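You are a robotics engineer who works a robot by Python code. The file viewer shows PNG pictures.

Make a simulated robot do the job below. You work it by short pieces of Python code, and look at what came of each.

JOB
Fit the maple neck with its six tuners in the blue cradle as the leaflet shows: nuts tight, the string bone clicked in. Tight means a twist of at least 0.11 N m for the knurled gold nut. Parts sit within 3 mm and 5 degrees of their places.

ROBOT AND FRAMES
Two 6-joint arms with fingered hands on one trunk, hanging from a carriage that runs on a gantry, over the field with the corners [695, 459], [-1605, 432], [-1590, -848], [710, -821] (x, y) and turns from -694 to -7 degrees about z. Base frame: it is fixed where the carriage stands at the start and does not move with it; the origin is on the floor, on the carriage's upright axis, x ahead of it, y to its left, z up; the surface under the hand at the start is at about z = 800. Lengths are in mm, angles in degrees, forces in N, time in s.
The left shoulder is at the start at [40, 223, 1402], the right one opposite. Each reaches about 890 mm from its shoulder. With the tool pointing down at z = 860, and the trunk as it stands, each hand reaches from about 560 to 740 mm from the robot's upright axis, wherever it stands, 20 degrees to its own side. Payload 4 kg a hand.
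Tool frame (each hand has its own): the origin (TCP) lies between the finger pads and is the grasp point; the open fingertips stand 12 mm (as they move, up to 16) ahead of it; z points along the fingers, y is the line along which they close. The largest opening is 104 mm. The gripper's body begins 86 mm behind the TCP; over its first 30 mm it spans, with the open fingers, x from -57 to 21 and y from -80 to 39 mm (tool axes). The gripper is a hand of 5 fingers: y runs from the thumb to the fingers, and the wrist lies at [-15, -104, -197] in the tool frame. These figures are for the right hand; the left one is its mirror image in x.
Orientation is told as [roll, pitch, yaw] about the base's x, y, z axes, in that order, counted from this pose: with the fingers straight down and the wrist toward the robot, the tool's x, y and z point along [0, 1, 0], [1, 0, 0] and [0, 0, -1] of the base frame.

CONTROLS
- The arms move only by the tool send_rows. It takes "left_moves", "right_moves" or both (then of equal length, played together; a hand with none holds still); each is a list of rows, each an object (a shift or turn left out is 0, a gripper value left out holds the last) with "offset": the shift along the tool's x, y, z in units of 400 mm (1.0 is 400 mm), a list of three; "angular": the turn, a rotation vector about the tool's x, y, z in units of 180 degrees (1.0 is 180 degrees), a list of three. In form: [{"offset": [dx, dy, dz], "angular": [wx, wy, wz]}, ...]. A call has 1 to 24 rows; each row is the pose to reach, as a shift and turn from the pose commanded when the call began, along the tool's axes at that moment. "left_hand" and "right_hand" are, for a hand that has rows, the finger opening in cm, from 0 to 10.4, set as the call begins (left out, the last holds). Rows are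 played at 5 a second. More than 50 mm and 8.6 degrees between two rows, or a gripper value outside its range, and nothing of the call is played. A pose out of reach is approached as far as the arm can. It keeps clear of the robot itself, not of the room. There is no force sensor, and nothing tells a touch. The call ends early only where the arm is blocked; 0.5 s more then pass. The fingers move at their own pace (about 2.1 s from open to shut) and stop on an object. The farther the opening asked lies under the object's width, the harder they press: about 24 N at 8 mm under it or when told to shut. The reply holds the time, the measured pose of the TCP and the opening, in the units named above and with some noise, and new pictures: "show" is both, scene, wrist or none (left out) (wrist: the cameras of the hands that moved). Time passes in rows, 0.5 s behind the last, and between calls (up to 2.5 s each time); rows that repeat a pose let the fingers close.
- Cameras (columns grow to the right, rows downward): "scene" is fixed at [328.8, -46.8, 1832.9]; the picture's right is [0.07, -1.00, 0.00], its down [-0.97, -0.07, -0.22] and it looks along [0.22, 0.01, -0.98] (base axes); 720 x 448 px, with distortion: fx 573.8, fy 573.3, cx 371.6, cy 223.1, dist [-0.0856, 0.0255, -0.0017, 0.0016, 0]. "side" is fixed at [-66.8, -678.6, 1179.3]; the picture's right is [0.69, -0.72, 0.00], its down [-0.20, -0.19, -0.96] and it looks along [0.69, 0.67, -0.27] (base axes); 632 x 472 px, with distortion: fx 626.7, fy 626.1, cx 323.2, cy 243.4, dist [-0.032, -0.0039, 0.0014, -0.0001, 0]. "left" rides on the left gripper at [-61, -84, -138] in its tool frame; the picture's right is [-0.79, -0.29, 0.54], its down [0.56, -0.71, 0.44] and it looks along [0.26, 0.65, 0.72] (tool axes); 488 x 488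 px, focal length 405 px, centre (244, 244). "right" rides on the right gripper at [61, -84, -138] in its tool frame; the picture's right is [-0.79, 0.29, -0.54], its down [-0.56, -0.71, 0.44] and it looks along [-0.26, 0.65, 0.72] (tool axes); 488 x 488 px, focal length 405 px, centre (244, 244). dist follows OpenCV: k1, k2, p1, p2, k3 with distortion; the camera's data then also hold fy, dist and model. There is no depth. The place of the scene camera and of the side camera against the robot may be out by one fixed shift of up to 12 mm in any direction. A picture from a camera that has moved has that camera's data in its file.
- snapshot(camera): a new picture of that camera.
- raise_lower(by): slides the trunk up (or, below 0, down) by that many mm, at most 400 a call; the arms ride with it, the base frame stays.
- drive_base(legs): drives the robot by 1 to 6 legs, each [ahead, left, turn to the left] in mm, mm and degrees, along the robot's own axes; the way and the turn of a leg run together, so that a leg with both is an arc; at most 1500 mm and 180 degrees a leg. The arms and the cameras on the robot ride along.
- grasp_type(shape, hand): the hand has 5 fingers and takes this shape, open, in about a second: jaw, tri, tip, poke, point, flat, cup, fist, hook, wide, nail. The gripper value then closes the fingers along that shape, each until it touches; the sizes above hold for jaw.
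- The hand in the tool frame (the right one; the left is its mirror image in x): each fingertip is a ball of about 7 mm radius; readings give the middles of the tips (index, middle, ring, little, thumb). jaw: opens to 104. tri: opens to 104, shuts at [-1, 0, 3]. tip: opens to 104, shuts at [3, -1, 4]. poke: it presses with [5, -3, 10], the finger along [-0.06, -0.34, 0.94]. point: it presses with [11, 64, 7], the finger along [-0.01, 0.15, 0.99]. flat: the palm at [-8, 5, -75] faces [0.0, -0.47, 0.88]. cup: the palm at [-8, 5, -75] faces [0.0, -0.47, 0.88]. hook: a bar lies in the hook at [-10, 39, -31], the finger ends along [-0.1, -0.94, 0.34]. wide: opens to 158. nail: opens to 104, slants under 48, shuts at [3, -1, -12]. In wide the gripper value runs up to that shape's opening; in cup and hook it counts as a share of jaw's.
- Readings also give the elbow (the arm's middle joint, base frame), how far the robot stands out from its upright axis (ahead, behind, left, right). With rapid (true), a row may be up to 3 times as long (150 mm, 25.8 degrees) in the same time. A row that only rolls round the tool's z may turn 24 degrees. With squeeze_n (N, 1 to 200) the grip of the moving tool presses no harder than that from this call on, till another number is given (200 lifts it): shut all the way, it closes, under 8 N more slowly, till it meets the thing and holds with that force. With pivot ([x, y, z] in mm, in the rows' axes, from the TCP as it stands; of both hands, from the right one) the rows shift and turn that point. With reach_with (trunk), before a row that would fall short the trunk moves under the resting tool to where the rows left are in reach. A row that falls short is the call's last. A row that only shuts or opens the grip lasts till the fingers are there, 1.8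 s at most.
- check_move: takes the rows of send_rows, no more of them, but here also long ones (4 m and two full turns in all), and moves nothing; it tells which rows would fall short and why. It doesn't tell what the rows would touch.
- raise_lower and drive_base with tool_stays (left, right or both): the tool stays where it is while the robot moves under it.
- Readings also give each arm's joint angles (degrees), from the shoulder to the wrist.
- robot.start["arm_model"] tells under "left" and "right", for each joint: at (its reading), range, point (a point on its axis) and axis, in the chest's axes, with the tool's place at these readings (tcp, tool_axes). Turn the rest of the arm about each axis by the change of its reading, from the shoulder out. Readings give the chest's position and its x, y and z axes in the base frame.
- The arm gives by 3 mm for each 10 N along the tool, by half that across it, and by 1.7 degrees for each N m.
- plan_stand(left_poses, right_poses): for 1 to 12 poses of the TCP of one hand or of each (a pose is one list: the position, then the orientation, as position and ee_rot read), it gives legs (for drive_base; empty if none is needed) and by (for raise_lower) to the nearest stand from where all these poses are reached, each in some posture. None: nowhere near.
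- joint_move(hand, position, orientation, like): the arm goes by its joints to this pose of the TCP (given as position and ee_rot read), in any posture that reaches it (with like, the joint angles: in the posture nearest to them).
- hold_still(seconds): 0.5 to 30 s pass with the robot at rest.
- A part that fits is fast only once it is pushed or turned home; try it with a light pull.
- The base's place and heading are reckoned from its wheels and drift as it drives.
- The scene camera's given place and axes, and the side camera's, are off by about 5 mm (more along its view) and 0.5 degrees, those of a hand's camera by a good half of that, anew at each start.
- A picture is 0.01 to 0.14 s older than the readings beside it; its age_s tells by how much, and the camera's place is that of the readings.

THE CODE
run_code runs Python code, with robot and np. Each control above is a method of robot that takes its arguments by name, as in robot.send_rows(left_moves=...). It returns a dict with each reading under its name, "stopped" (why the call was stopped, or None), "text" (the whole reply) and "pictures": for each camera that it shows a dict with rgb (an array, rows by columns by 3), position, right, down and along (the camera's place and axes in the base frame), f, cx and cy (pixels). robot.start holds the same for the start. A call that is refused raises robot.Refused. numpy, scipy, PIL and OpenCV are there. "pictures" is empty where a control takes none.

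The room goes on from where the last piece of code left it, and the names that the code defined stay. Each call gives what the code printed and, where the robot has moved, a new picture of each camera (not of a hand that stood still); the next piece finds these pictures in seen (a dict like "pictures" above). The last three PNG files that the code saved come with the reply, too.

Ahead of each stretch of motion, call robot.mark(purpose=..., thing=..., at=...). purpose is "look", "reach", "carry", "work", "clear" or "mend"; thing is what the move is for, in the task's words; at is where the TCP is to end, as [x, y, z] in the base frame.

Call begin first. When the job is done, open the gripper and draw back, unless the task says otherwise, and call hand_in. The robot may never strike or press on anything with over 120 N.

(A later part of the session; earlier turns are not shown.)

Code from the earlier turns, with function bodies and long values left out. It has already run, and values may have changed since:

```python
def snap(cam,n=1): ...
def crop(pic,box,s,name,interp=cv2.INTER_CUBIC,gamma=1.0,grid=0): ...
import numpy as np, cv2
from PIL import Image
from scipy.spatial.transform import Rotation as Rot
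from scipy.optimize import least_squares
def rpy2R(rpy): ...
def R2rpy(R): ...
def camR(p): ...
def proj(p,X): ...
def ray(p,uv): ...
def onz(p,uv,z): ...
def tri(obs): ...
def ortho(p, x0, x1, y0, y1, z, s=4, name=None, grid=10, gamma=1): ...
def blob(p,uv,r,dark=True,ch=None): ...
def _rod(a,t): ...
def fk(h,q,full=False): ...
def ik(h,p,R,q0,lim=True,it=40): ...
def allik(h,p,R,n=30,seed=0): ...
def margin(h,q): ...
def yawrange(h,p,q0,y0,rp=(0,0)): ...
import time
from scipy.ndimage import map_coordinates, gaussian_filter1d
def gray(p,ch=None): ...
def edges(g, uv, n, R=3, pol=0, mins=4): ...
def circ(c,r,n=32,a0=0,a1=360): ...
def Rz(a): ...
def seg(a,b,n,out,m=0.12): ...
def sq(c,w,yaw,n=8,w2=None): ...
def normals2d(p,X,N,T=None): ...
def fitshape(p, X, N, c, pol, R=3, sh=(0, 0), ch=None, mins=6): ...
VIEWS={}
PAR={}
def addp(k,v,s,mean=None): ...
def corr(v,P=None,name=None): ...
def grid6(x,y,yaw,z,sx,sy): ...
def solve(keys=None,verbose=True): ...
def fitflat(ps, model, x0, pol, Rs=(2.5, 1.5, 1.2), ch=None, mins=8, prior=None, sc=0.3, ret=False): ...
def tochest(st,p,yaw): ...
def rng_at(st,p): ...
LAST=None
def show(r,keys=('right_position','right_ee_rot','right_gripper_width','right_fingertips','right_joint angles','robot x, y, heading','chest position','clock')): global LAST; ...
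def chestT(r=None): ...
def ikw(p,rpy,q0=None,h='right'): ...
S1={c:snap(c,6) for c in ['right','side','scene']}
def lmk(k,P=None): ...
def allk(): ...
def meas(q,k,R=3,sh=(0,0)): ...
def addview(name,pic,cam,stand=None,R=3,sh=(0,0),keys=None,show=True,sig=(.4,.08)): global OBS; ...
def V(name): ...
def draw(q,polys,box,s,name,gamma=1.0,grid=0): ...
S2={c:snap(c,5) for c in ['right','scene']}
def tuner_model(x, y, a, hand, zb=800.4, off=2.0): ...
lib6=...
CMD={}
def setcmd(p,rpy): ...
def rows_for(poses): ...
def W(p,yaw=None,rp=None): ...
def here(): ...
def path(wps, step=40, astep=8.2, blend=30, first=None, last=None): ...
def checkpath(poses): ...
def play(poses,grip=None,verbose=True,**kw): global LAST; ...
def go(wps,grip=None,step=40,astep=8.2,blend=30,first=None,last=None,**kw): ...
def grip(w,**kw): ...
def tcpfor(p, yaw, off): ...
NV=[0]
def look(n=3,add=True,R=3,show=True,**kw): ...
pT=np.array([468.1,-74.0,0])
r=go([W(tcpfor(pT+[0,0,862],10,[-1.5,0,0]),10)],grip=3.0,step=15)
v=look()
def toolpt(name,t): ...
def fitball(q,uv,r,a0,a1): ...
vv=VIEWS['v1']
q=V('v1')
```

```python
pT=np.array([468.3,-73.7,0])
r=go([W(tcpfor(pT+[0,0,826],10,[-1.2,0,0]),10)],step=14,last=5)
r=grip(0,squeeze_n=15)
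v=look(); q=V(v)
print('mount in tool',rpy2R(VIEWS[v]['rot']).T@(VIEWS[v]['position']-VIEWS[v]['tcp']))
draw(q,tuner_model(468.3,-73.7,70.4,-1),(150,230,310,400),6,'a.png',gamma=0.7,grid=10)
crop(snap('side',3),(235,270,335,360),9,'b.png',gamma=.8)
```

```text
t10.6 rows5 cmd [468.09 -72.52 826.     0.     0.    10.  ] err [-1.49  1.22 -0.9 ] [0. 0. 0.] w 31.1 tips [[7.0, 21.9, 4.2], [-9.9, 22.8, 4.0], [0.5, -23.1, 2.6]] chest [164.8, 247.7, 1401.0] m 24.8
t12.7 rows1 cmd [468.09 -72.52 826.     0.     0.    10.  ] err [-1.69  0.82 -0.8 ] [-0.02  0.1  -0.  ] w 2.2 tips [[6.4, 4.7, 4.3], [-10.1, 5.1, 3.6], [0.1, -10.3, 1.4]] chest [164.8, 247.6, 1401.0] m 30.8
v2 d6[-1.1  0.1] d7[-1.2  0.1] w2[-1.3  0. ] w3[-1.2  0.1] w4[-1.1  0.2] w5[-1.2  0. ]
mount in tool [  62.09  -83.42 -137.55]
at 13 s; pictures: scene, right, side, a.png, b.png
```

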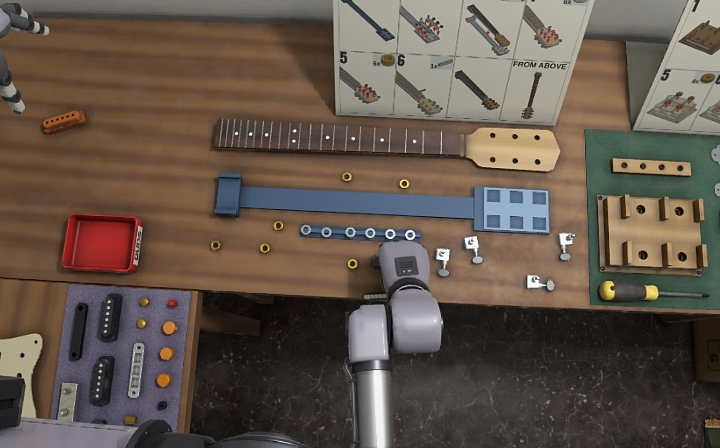

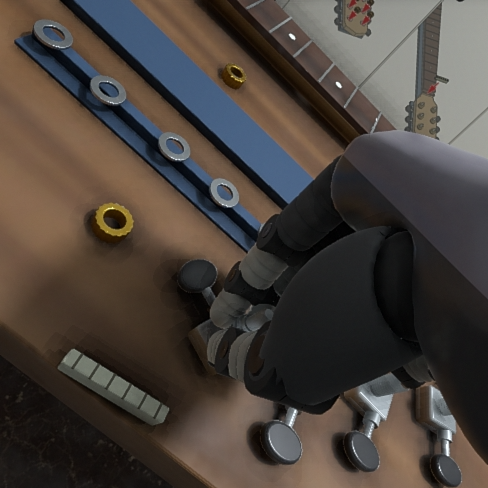

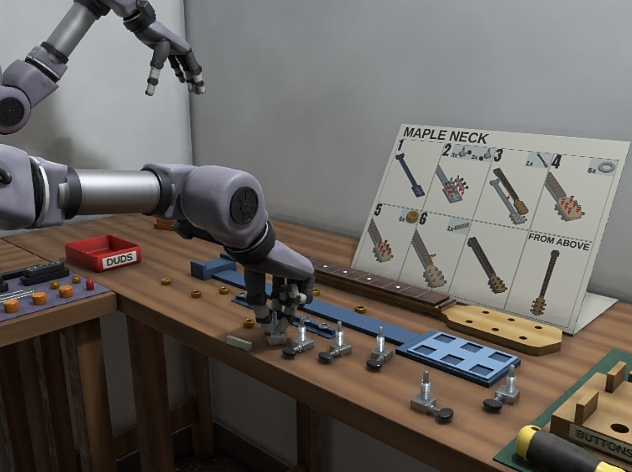

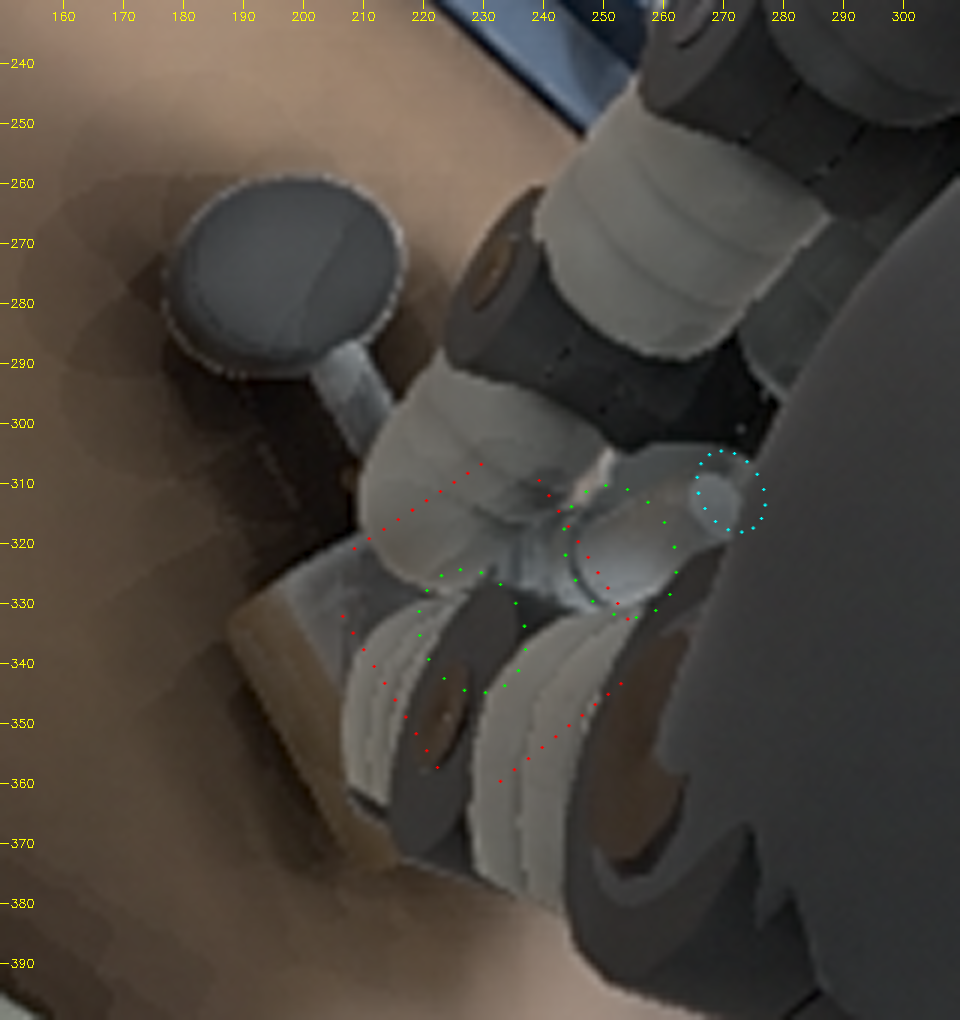

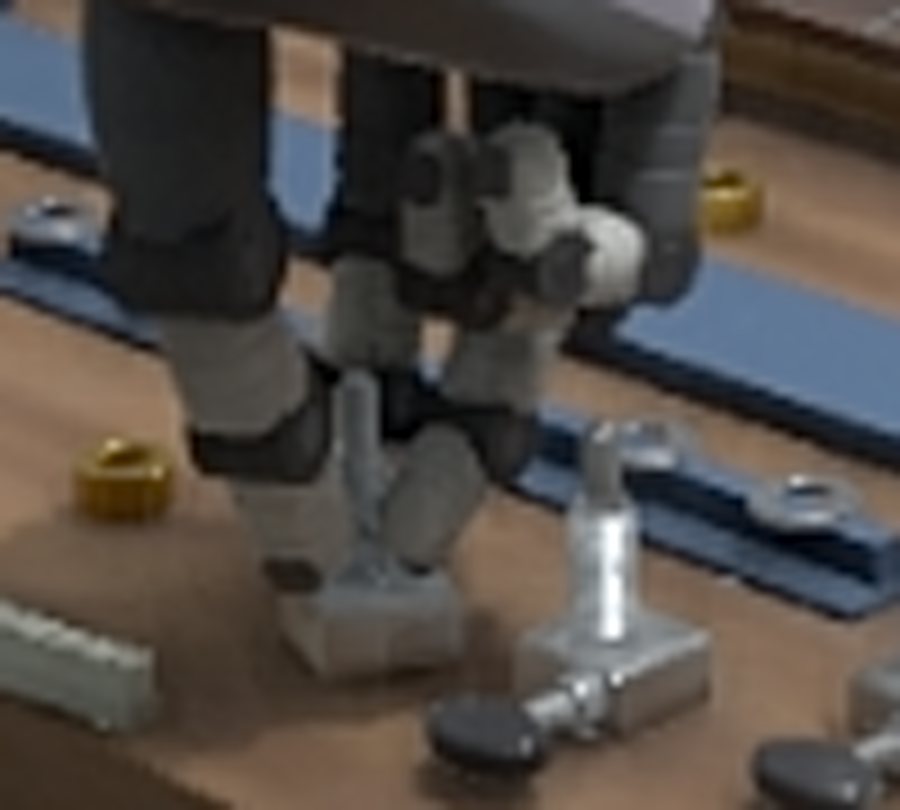

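```python
solve(verbose=False); print(PAR['cam_right'],PAR['cr'])
# T1 in 1b and v1, ortho at several heights
a=np.hstack([ortho(V(n),445,505,-100,-25,z,9,None,gamma=.75,grid=5) for n,z in(('1b',811),('v1',811))])
b=np.hstack([ortho(V(n),445,505,-100,-25,z,9,None,gamma=.6,grid=5) for n,z in(('1b',800.2),('v1',800.2))])
Image.fromarray(np.vstack([a,b])).save('a.png')
q=V('0side')
draw(q,[(np.array([[467,-325,z] for z in range(800,850,5)]),(255,0,0))]+tuner_model(467,-325,-88,-1,800.2),(400,360,465,430),14,'b.png',gamma=.8)
```

```text
[ 0.72  1.59 -2.59  0.06 -0.02  0.06] [ 594.33 -294.18    0.62  811.16]
at 13 s; pictures: a.png, b.png
```

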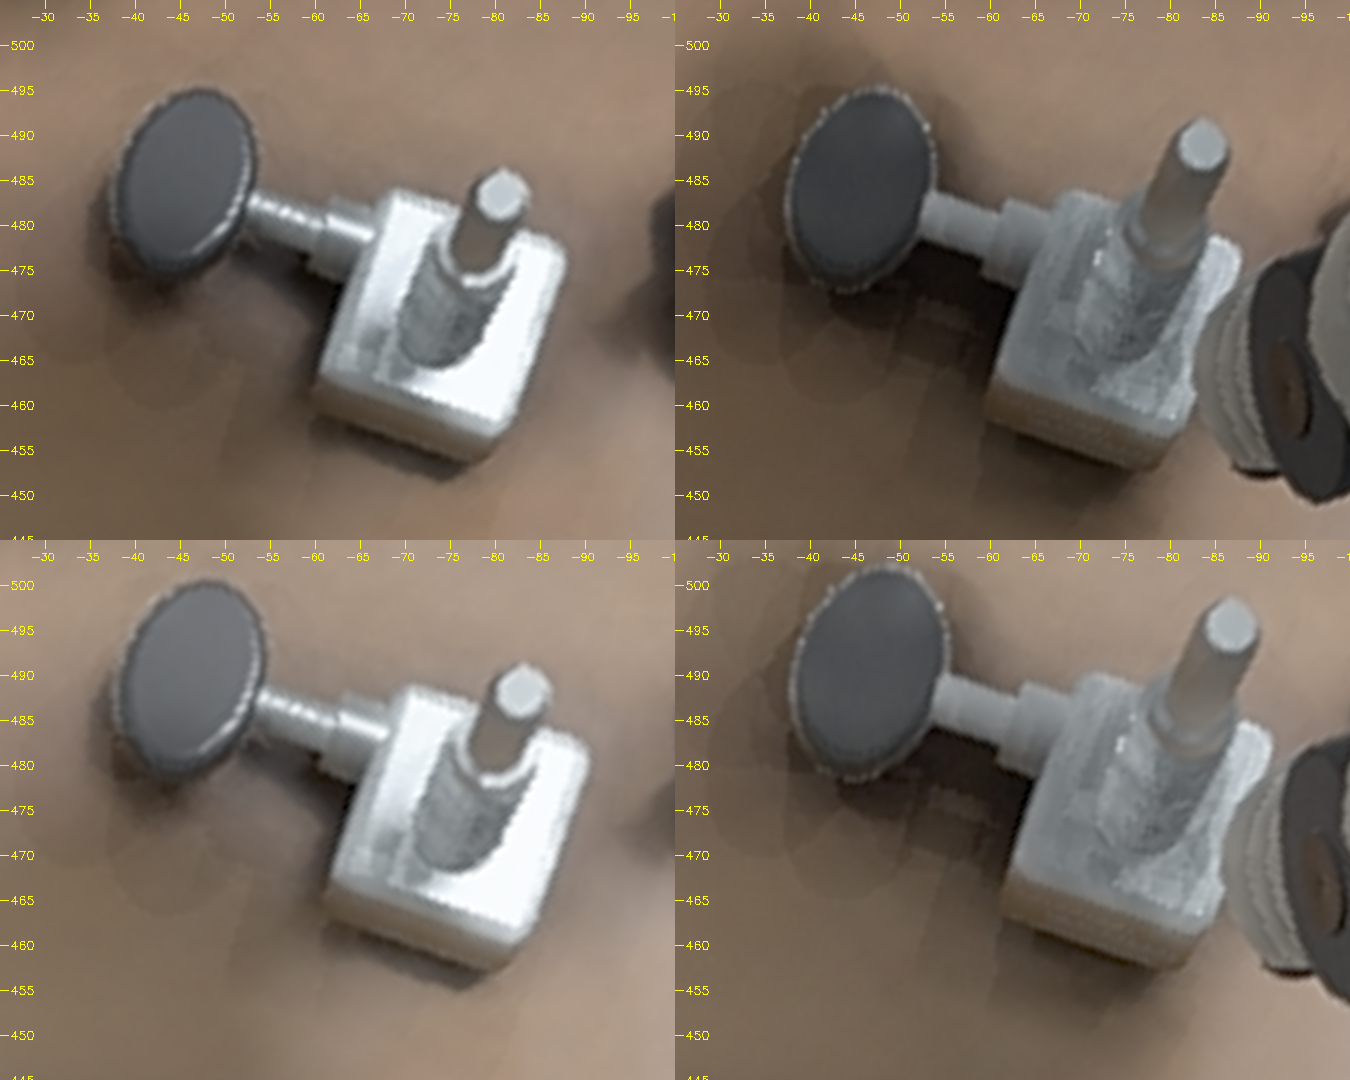

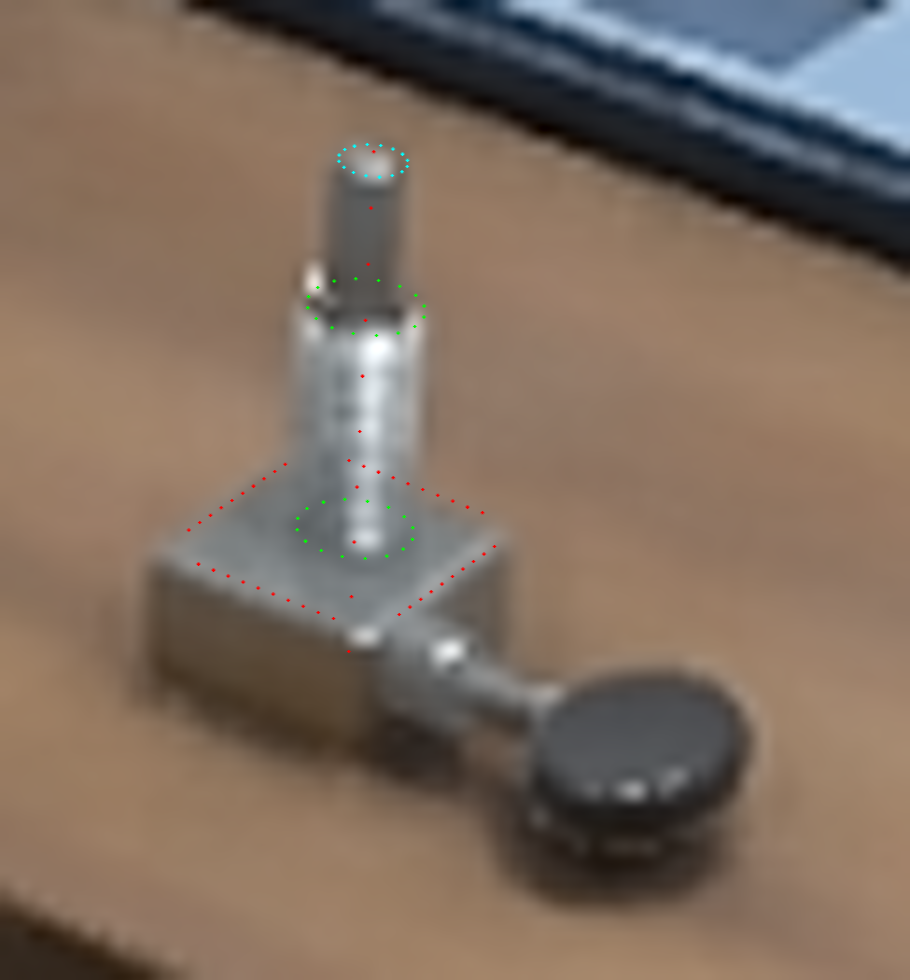

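```python
lib7=r'''
from scipy.spatial import ConvexHull
def _sph(n=60):
    i=np.arange(n)+.5; ph=np.arccos(1-2*i/n); th=np.pi*(1+5**.5)*i
    return np.vstack([np.stack([np.cos(th)*np.sin(ph),np.sin(th)*np.sin(ph),np.cos(ph)],1),np.eye(3),-np.eye(3)])
SPH=_sph(200); AN=np.linspace(0,2*np.pi,48,endpoint=False); CS=np.stack([np.cos(AN),np.sin(AN)],1)
def rbox(c,h,r): return np.asarray(c)+np.sign(SPH+1e-9)*(np.asarray(h)-r)+r*SPH
def rev(prof,c=(0,0),k=(1,1)): return np.vstack([np.c_[CS*(np.array(k)*1.0)*r+c,np.full(len(CS),z)] for r,z in prof])
TD=dict(bx=11,by=11.5,bh=10,off=2.5,rb=5,hb=31,rp=3,hp=44,sy=8,kx=32,ka=8,kb=11,k0=2,k1=8,ox=0)
def tparts(h,d=None):
    d=TD if d is None else d; zc=(d['k0']+d['k1'])/2
    cylx=lambda r,x0,x1:np.vstack([np.c_[np.full(len(CS),x),CS*r+[h*d['sy'],zc]] for x in(x0,x1)])
    btn=np.vstack([np.c_[CS*[d['ka']-e,d['kb']-e]+[d['kx'],h*d['sy']],np.full(len(CS),z)] for e,z in((1.2,d['k0']),(.35,d['k0']+.35),(0,d['k0']+1.2),(0,d['k1']-1.2),(.35,d['k1']-.35),(1.2,d['k1']))])
    return [rbox([d['ox'],h*d['off'],d['bh']/2],[d['bx'],d['by'],d['bh']/2],1.3),
            rev([(d['rb'],d['bh']),(d['rb'],d['hb']-1.2),(d['rb']-1.2,d['hb'])]),
            rev([(d['rp'],d['hb']),(d['rp'],d['hp']-.7),(d['rp']-.7,d['hp'])]),
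            cylx(4,d['bx'],d['bx']+6),cylx(2.25,d['bx']+6,d['kx']-d['ka']),btn]
def pose6(x): return np.array(x[:3]),Rot.from_rotvec(np.radians([x[3],x[4],0])).as_matrix()@Rz(x[5])
def place(parts,x):
    t,R=pose6(x); return [p@R.T+t for p in parts]
def inpoly(poly,uv,m=0):
    c=np.asarray(poly,np.float32).reshape(-1,1,2)
    return np.array([cv2.pointPolygonTest(c,(float(u),float(v)),True)>-m for u,v in uv],bool)
def silh(q,parts,ds=1.5,masks=()):
    U=[proj(q,p) for p in parts]; H=[ConvexHull(u).vertices for u in U]; out=[]
    for j,(u,hv) in enumerate(zip(U,H)):
        a=hv; b=np.roll(hv,-1); L=np.linalg.norm(u[b]-u[a],axis=1); cum=np.r_[0,np.cumsum(L)]
        s=np.arange(ds/2,cum[-1],ds); k=np.searchsorted(cum,s)-1; t=(s-cum[k])/L[k]
        uv=u[a[k]]*(1-t[:,None])+u[b[k]]*t[:,None]; e=(u[b[k]]-u[a[k]])/L[k][:,None]; n=np.stack([e[:,1],-e[:,0]],1)
        ok=np.ones(len(s),bool)
        for i in range(len(U)):
            if i!=j: ok&=~inpoly(U[i][H[i]],uv,0.7)
        for m in masks: ok&=~inpoly(m,uv,0)
        out.append((j,a[k][ok],b[k][ok],t[ok],uv[ok],n[ok]))
    return out
def cedges(rgb,uv,n,R,mins):
    s=np.arange(-R-1,R+1.01,0.25); pts=uv[:,None,:]+s[None,:,None]*n[:,None,:]
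    pr=np.stack([map_coordinates(rgb[...,c],[pts[...,1],pts[...,0]],order=1,mode='nearest') for c in range(3)],-1)
    g=gaussian_filter1d(pr,2.4,axis=1,order=1)*4; m=g.mean(-1,keepdims=True)
    d=np.sqrt(m[...,0]**2+4*((g-m)**2).sum(-1))
    dd=d*np.exp(-.5*(s/(1.1*R))**2)[None]; pk=np.zeros(d.shape,bool); pk[:,1:-1]=(d[:,1:-1]>=d[:,:-2])&(d[:,1:-1]>=d[:,2:]); pk[:,:4]=False; pk[:,-4:]=False
    k=np.where(pk,dd,0).argmax(1); i=np.arange(len(k)); ok=pk[i,k]; k=np.clip(k,1,len(s)-2)
    a,b,c=d[i,k-1],d[i,k],d[i,k+1]; den=np.minimum(a-2*b+c,-1e-9)
    ok&=(b>mins)&(uv[:,0]>2)&(uv[:,0]<rgb.shape[1]-3)&(uv[:,1]>2)&(uv[:,1]<rgb.shape[0]-3)
    return s[k]+0.25*np.clip(0.5*(a-c)/den,-1,1),ok
def fitsil(items,x0,sig,Rs=(3,2,1.5,1.2),mins=4,mean=None):
    # items: list of (view, parts_fn(x), masks)
    x=np.array(x0,float); m0=x.copy() if mean is None else np.array(mean,float); sig=np.array(sig,float)
    for R in Rs:
        data=[]
        for q,fn,masks in items:
            rgb=np.asarray(q['rgb'],np.float32); L=[]; RR=R if q['cam'] in('right','left') else max(1,R*0.55)
            for j,a,b,t,uv,n in silh(q,fn(x),1.5 if q['cam'] in('right','left') else 1.0,masks):
                if len(t)==0: continue
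                off,ok=cedges(rgb,uv,n,RR,mins); L.append((j,a[ok],b[ok],t[ok,None],(uv+off[:,None]*n)[ok],n[ok]))
            data.append((q,fn,L))
        def res(x):
            r=[]
            for q,fn,L in data:
                if not L: continue
                Pp=fn(x); X=np.vstack([Pp[j][a]*(1-t)+Pp[j][b]*t for j,a,b,t,o,n in L])
                r.append(((proj(q,X)-np.vstack([l[4] for l in L]))*np.vstack([l[5] for l in L])).sum(1))
            r=np.concatenate(r); f=max(0.35,R/4)
            return np.r_[np.sign(r)*f*np.sqrt(np.log1p((r/f)**2))/0.6,(x-m0)/sig]
        s=least_squares(res,x,method='lm',max_nfev=40*len(x)); x=s.x
    sd=np.sqrt(np.diag(np.linalg.inv(s.jac.T@s.jac))); r=s.fun[:-len(x)]
    return x,sd,(len(r),round(float((np.abs(r)<0.6).mean()),2))
def drawsil(q,parts,s,pad=12,masks=(),gamma=.7,box=None,size=None):
    U=np.vstack([proj(q,p) for p in parts]); H,Wd=q['rgb'].shape[:2]
    if box is None: box=(max(0,int(U[:,0].min()-pad)),max(0,int(U[:,1].min()-pad)),min(Wd,int(U[:,0].max()+pad)),min(H,int(U[:,1].max()+pad)))
    if size: s=size/(box[3]-box[1])
    a=crop(q,box,s,None,gamma=gamma,grid=10)
    for j,_,_,_,uv,n in silh(q,parts,max(1,9/s),masks):
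        for u in (uv-box[:2]+.5)*s-.5: cv2.circle(a,(int(round(u[0]*4)),int(round(u[1]*4))),4,(255,0,0),-1,cv2.LINE_AA,2)
    return a
def hcat(L,name):
    h=max(x.shape[0] for x in L); Image.fromarray(np.hstack([np.pad(x,((0,h-x.shape[0]),(0,4),(0,0))) for x in L])).save(name)
'''
open('lib7.py','w').write(lib7); exec(lib7)
keys=list(TD); nk=len(keys); ZT=800.15
def mk(i,h): return lambda x:place(tparts(h,dict(zip(keys,x[:nk]))),[x[nk+3*i],x[nk+3*i+1],ZT,0,0,x[nk+3*i+2]])
x0=[TD[k] for k in keys]+[468.3,-73.7,70.4, 467,-325,-88, 528,-211.3,192]
items=[(V('1b'),mk(0,-1),()),(V('v1'),mk(0,-1),[[(190,385),(205,361),(225,361),(225,400)]]),(V('0side'),mk(1,-1),()),(V('0right'),mk(1,-1),()),(V('0side'),mk(2,1),()),(V('0right'),mk(2,1),())]
t=time.time(); x,sd,ql=fitsil(items,x0,[1]*nk+[1,1,2]*3,Rs=(2.5,1.5,1.2)); print(time.time()-t,ql)
print({k:(round(a,2),round(b,2)) for k,a,b in zip(keys,x,sd)},x[nk:])
hcat([drawsil(q,fn(x),7,size=560) for q,fn,m in items[:3]],'a.png')
hcat([drawsil(q,fn(x),7,size=560) for q,fn,m in items[3:]],'b.png')
```

```text
13.259786367416382 (808, 0.76)
{'bx': (np.float64(10.98), np.float64(0.05)), 'by': (np.float64(11.44), np.float64(0.06)), 'bh': (np.float64(11.24), np.float64(0.18)), 'off': (np.float64(2.46), np.float64(0.12)), 'rb': (np.float64(4.96), np.float64(0.12)), 'hb': (np.float64(31.41), np.float64(0.41)), 'rp': (np.float64(2.94), np.float64(0.06)), 'hp': (np.float64(44.03), np.float64(0.22)), 'sy': (np.float64(8.02), np.float64(0.16)), 'kx': (np.float64(31.88), np.float64(0.09)), 'ka': (np.float64(7.64), np.float64(0.08)), 'kb': (np.float64(10.55), np.float64(0.12)), 'k0': (np.float64(4.56), np.float64(0.2)), 'k1': (np.float64(9.22), np.float64(0.2)), 'ox': (np.float64(0.1), np.float64(0.08))} [ 468.08  -73.67   71.    466.33 -324.82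  -87.62  527.33 -211.11  190.85]
at 13 s; pictures: a.png, b.png
```

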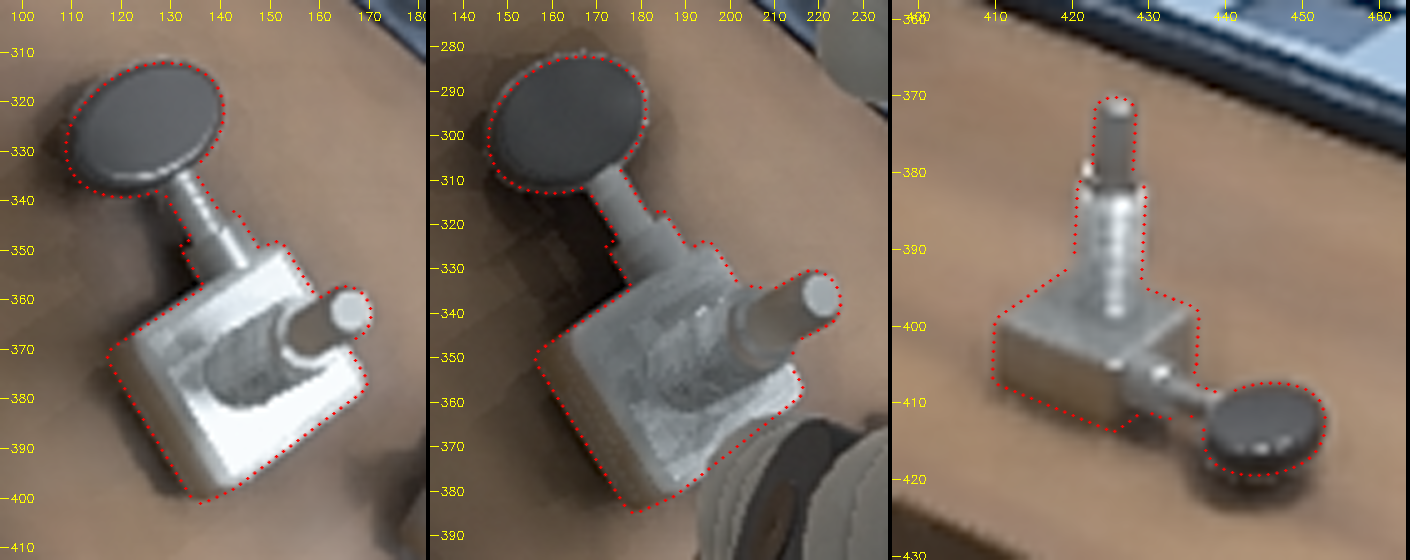

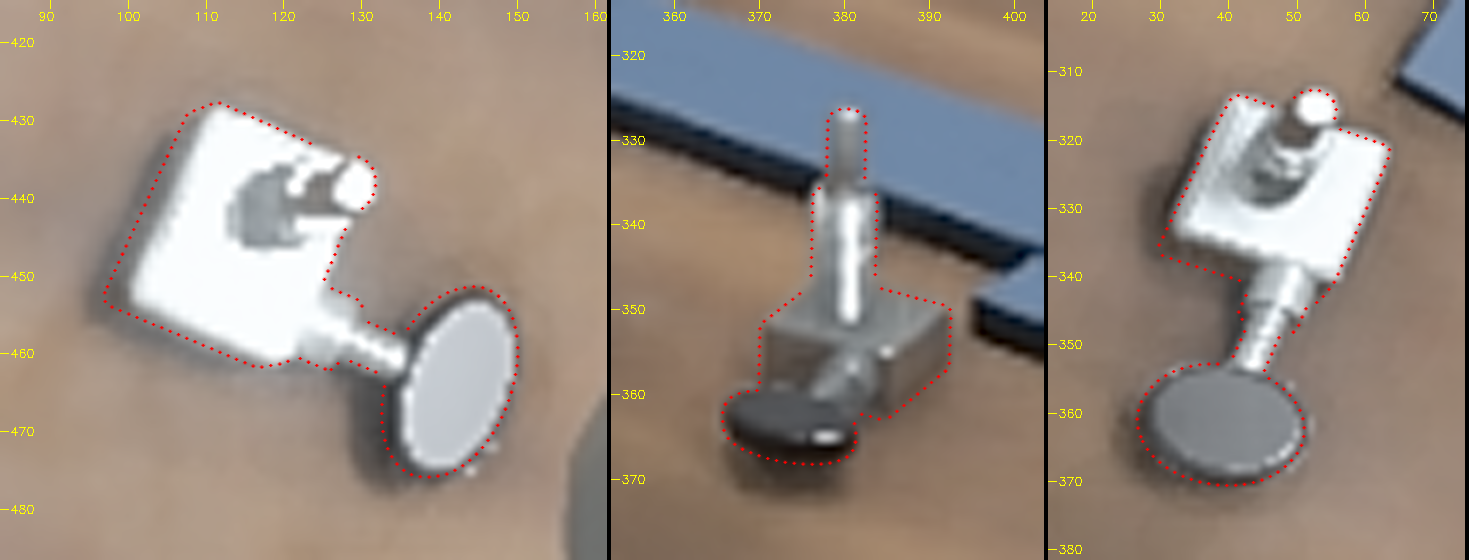

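```python
TD.update(bx=11,by=11.5,bh=11.1,off=2.5,rb=5,hb=31.2,rp=3,hp=44,sy=8,kx=31.9,ka=7.65,kb=10.6,k0=4.5,k1=9.25,ox=0)
def fixed(cam,n=4): return corr(dict(snap(cam,n),cam=cam,stand=0))
MTRI=[[(208,312),(214,295),(223,287),(222,275),(238,258),(238,150),(488,100),(488,488),(250,488),(243,384),(228,379),(206,366),(205,345),(210,333),(216,329),(210,322)]]
def fingermask(q,r=None,rad=8.5):
    # rough outline of the three fingers in a fixed camera
    r=LAST if r is None else r; R=rpy2R(r['right_ee_rot']); out=[]
    for i,up in((0,[2,24,-35]),(1,[-2,24,-35]),(4,[0,-18,-35])):
        t=np.array(r['right_fingertips'][i]); pts=np.vstack([t+rad*SPH,t+up+(rad+3)*SPH])@R.T+r['right_position']
        u=proj(q,pts); out.append(u[ConvexHull(u).vertices])
    return out
qs=fixed('side'); q=V('v2')
fn=lambda x:place(tparts(-1),x)
x,sd,ql=fitsil([(q,fn,MTRI),(qs,fn,fingermask(qs))],[468.1,-73,800.3,0,0,71],[2,2,1,4,4,4],Rs=(5,3,2,1.5,1.2)); print(x,sd,ql)
hcat([drawsil(q,fn(x),7,masks=MTRI,size=800),drawsil(qs,fn(x),7,size=800)],'a.png')
```

```text
[464.3  -73.34 801.34  -2.37  -0.22  66.46] [0.2  0.1  0.27 0.73 0.83 0.26] (171, 0.81)
at 13 s; pictures: a.png
```

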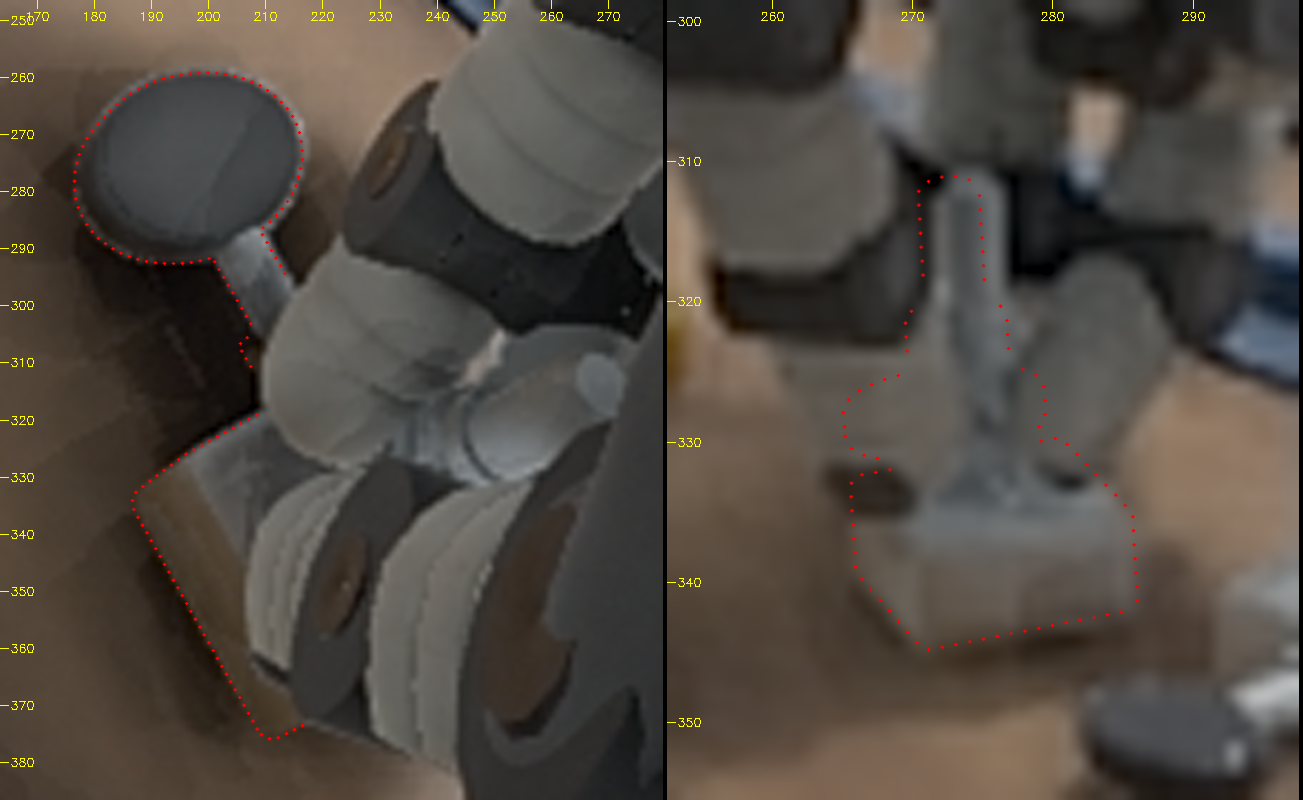

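```python
src=open('lib7.py').read().replace("def fitsil(items,x0,sig,Rs=(3,2,1.5,1.2),mins=4,mean=None):","def fitsil(items,x0,sig,Rs=(3,2,1.5,1.2),mins=4,mean=None,extra=None):").replace("/0.6,(x-m0)/sig]","/0.6,(extra(x) if extra else []),(x-m0)/sig]")
_TD=dict(TD); open('lib7.py','w').write(src); exec(src); TD.update(_TD)
def top(x): t,R=pose6(x); return t+R@[0,0,44]
ex=lambda x:np.r_[(proj(q,top(x))[0]-[268.7,313.5])/0.4,(proj(qs,top(x))[0]-[274.1,311.6])/0.2]
x,sd,ql=fitsil([(q,fn,MTRI),(qs,fn,fingermask(qs))],x,[2,2,1,4,4,4],Rs=(2,1.5,1.2),extra=ex); print(x,sd,ql,ex(x))
print(tri([(q,(268.7,313.5)),(qs,(274.1,311.6))]))
hcat([drawsil(q,fn(x),7,size=800),drawsil(qs,fn(x),7,size=800)],'a.png')
vv=VIEWS['v2']; print('in tool',rpy2R(vv['rot']).T@(x[:3]-vv['tcp']))
```

```text
[463.87 -73.08 801.59   0.03   2.61  65.96] [0.13 0.06 0.17 0.21 0.23 0.2 ] (176, 0.83) [-0.55  0.21  0.69 -0.78]
(array([465.8 , -73.1 , 845.48]), [array([-0.4,  0.3]), array([ 0.1, -0.1])])
in tool [-0.92 -2.69 23.62]
at 13 s; pictures: a.png
```

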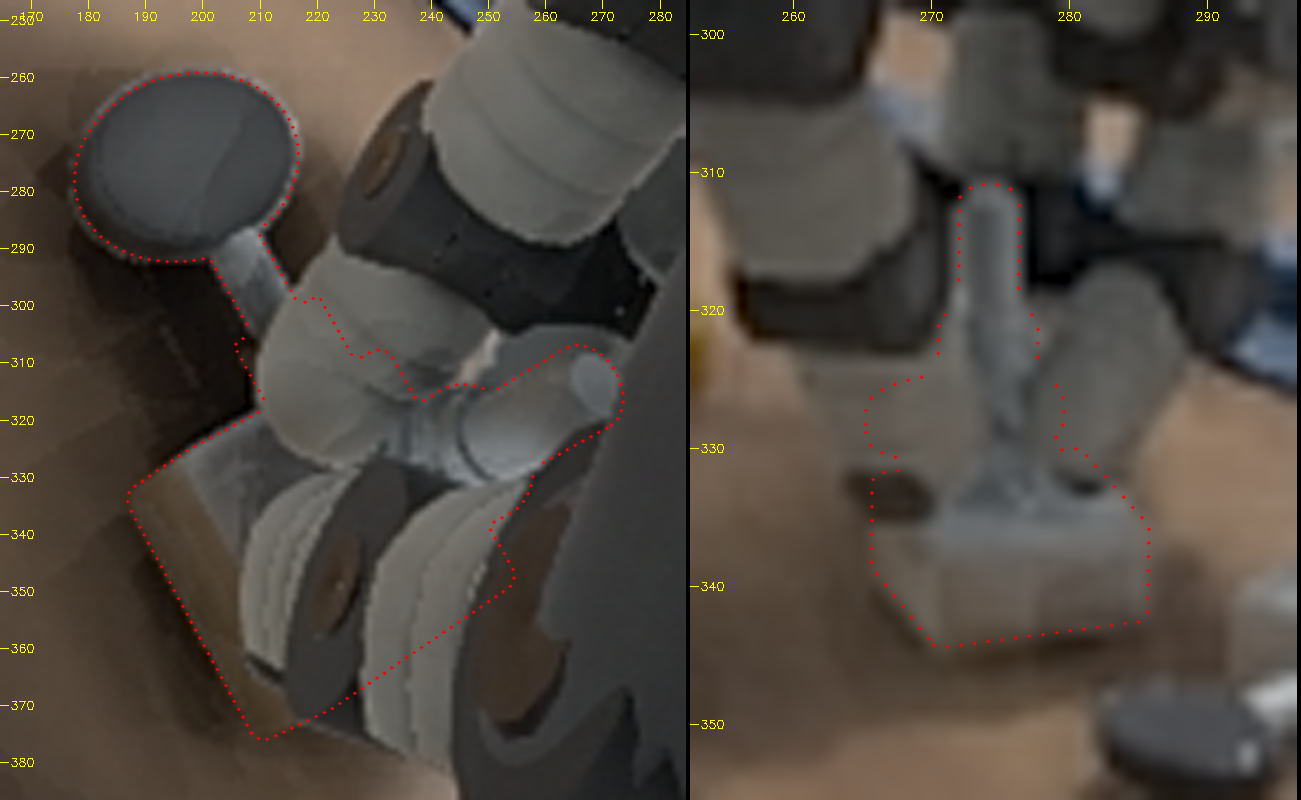

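```python
def toolT(name):
    v=VIEWS[name]; return v['tcp'],rpy2R(v['rot'])
def graspT(name,x):
    p,R=toolT(name); t,Q=pose6(x); return R.T@(t-p),R.T@Q
def unwrap(rpy,near):
    rpy=np.array(rpy); rpy[2]+=360*np.round((near-rpy[2])/360); return rpy
def toolfor(G,x,near=None):
    t,Q=pose6(x); R=Q@G[1].T; return np.r_[t-R@G[0],unwrap(R2rpy(R),CMD['rpy'][2] if near is None else near)]
def objnow(G,r=None):
    r=LAST if r is None else r; R=rpy2R(r['right_ee_rot']); t=np.array(r['right_position'])+R@G[0]; Q=R@G[1]
    z=Q[:,2]; tv=np.cross([0,0,1],z); tv=tv/max(1e-9,np.linalg.norm(tv))*np.arccos(np.clip(z[2],-1,1)); Y=Rot.from_rotvec(-tv).as_matrix()@Q
    return np.r_[t,np.degrees(tv[:2]),np.degrees(np.arctan2(Y[1,0],Y[0,0]))]
def seat(i,z):
    a=PAR['cr'][2]; c=lmk('p%d'%i)+Rz(a)@[0,2.5,0]; return np.array([c[0],c[1],z,0,0,a+(0 if i<3 else 180)])
G=graspT('v2',x)
w=toolfor(G,seat(2,817)); print(w)
up=here()+[0,0,66,0,0,0]; hv=w+[0,0,45,0,0,0]
robot.mark(purpose='carry',thing='tuner',at=[float(v) for v in w[:3]-[0,0,9]])
r=go([up,hv,w],blend=25,first=10,last=6)
v=look(4); q=V(v); qs=fixed('side'); x=objnow(G); print(x)
hcat([drawsil(q,fn(x),7,size=800,pad=30),drawsil(qs,fn(x),7,size=800)],'a.png')
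```

```text
[ 620.63 -334.16  840.7    -0.49   -2.46  -55.33]
t16.1 rows15 cmd [ 620.63 -334.16  840.7    -0.49   -2.46  -55.33] err [ 0.47  1.46 -0.2 ] [ 0.02 -0.09  0.23] w 0.7 tips [[5.8, 3.4, 3.5], [-10.1, 5.1, 3.6], [0.1, -10.3, 1.4]] chest [164.8, 247.7, 1401.0] m 21.2
v3 p5[-3.1 -0.2] h2[-3.4 -1.8] h4[-4.4 -1.4] h5[-3.3 -1.4]
[ 619.26 -331.96  816.79    0.02   -0.09    0.85]
at 16 s; pictures: scene, right, side, a.png
```

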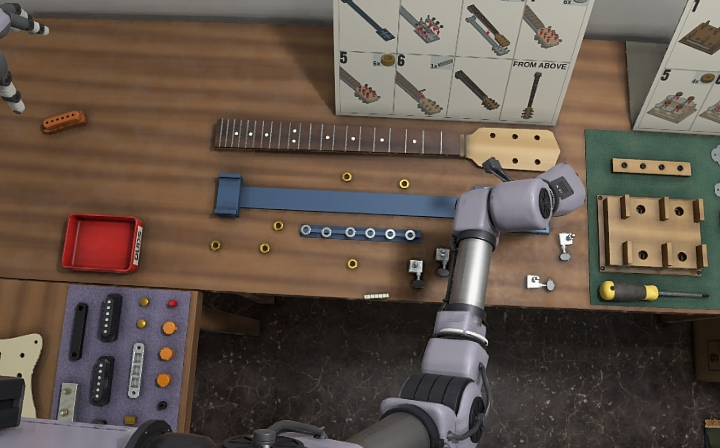

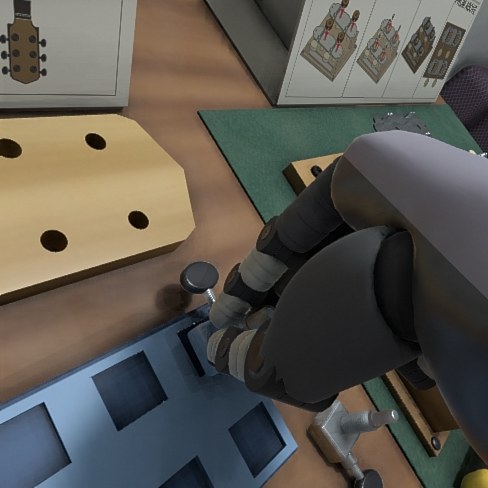

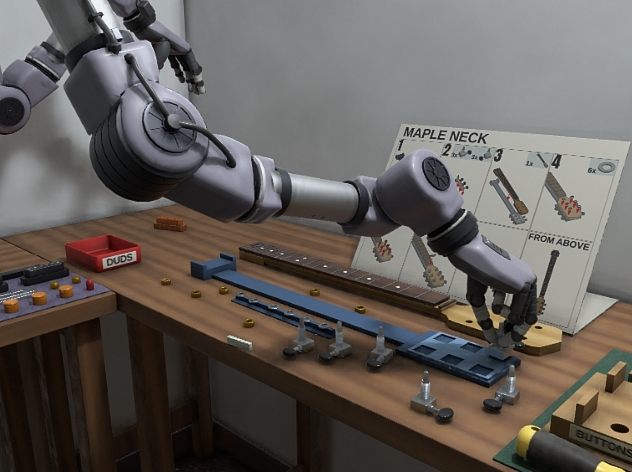

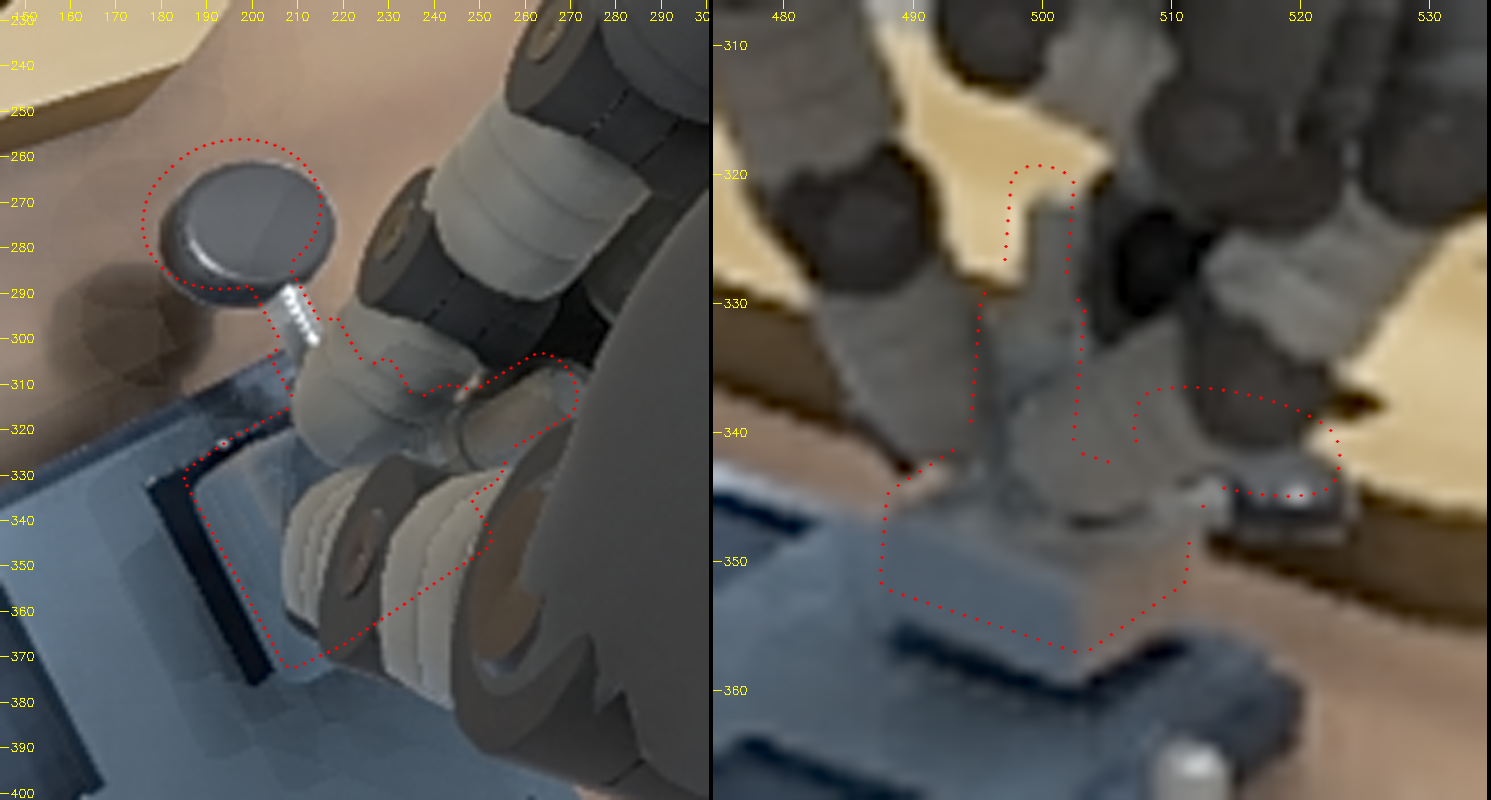

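```python
for n in ('v1','v2','v3'):
    vv=VIEWS[n]; R=rpy2R(vv['rot']); print(n,'mount',R.T@(vv['position']-vv['tcp']),Rot.from_matrix(R.T@camR(vv)).as_euler('xyz',degrees=True),PAR['n_'+n])
addview('v3',VIEWS['v3'],'right',R=4,sh=(-3,-1),sig=(.4,.08))
draw(V('v3'),[(sq(lmk('p%d'%i),23,PAR['cr'][2],8,24)[0],(255,0,0)) for i in range(6)]+[(circ(lmk('h%d'%i),5)[0],(255,0,0)) for i in range(6)],(0,100,340,488),3,'a.png',gamma=.7)
crop(q,(0,0,70,100),10,'b.png')
```

```text
v1 mount [  61.3   -83.56 -137.45] [ 31.32  32.91 159.86] [ 0.14  0.07 -0.11  0.03  0.05 -0.05]
v2 mount [  62.09  -83.42 -137.55] [ 31.32  32.77 159.87] [-0.01 -0.16  0.22 -0.03 -0.05 -0.04]
v3 mount [  60.92  -84.19 -137.83] [ 31.23  32.88 159.92] [0. 0. 0. 0. 0. 0.]
v3 p1[-4.5 -0.6] p5[-3.1 -0.2] h2[-3.4 -1.8] h4[-4.4 -1.4] h5[-3.3 -1.4]
at 16 s; pictures: a.png, b.png
```

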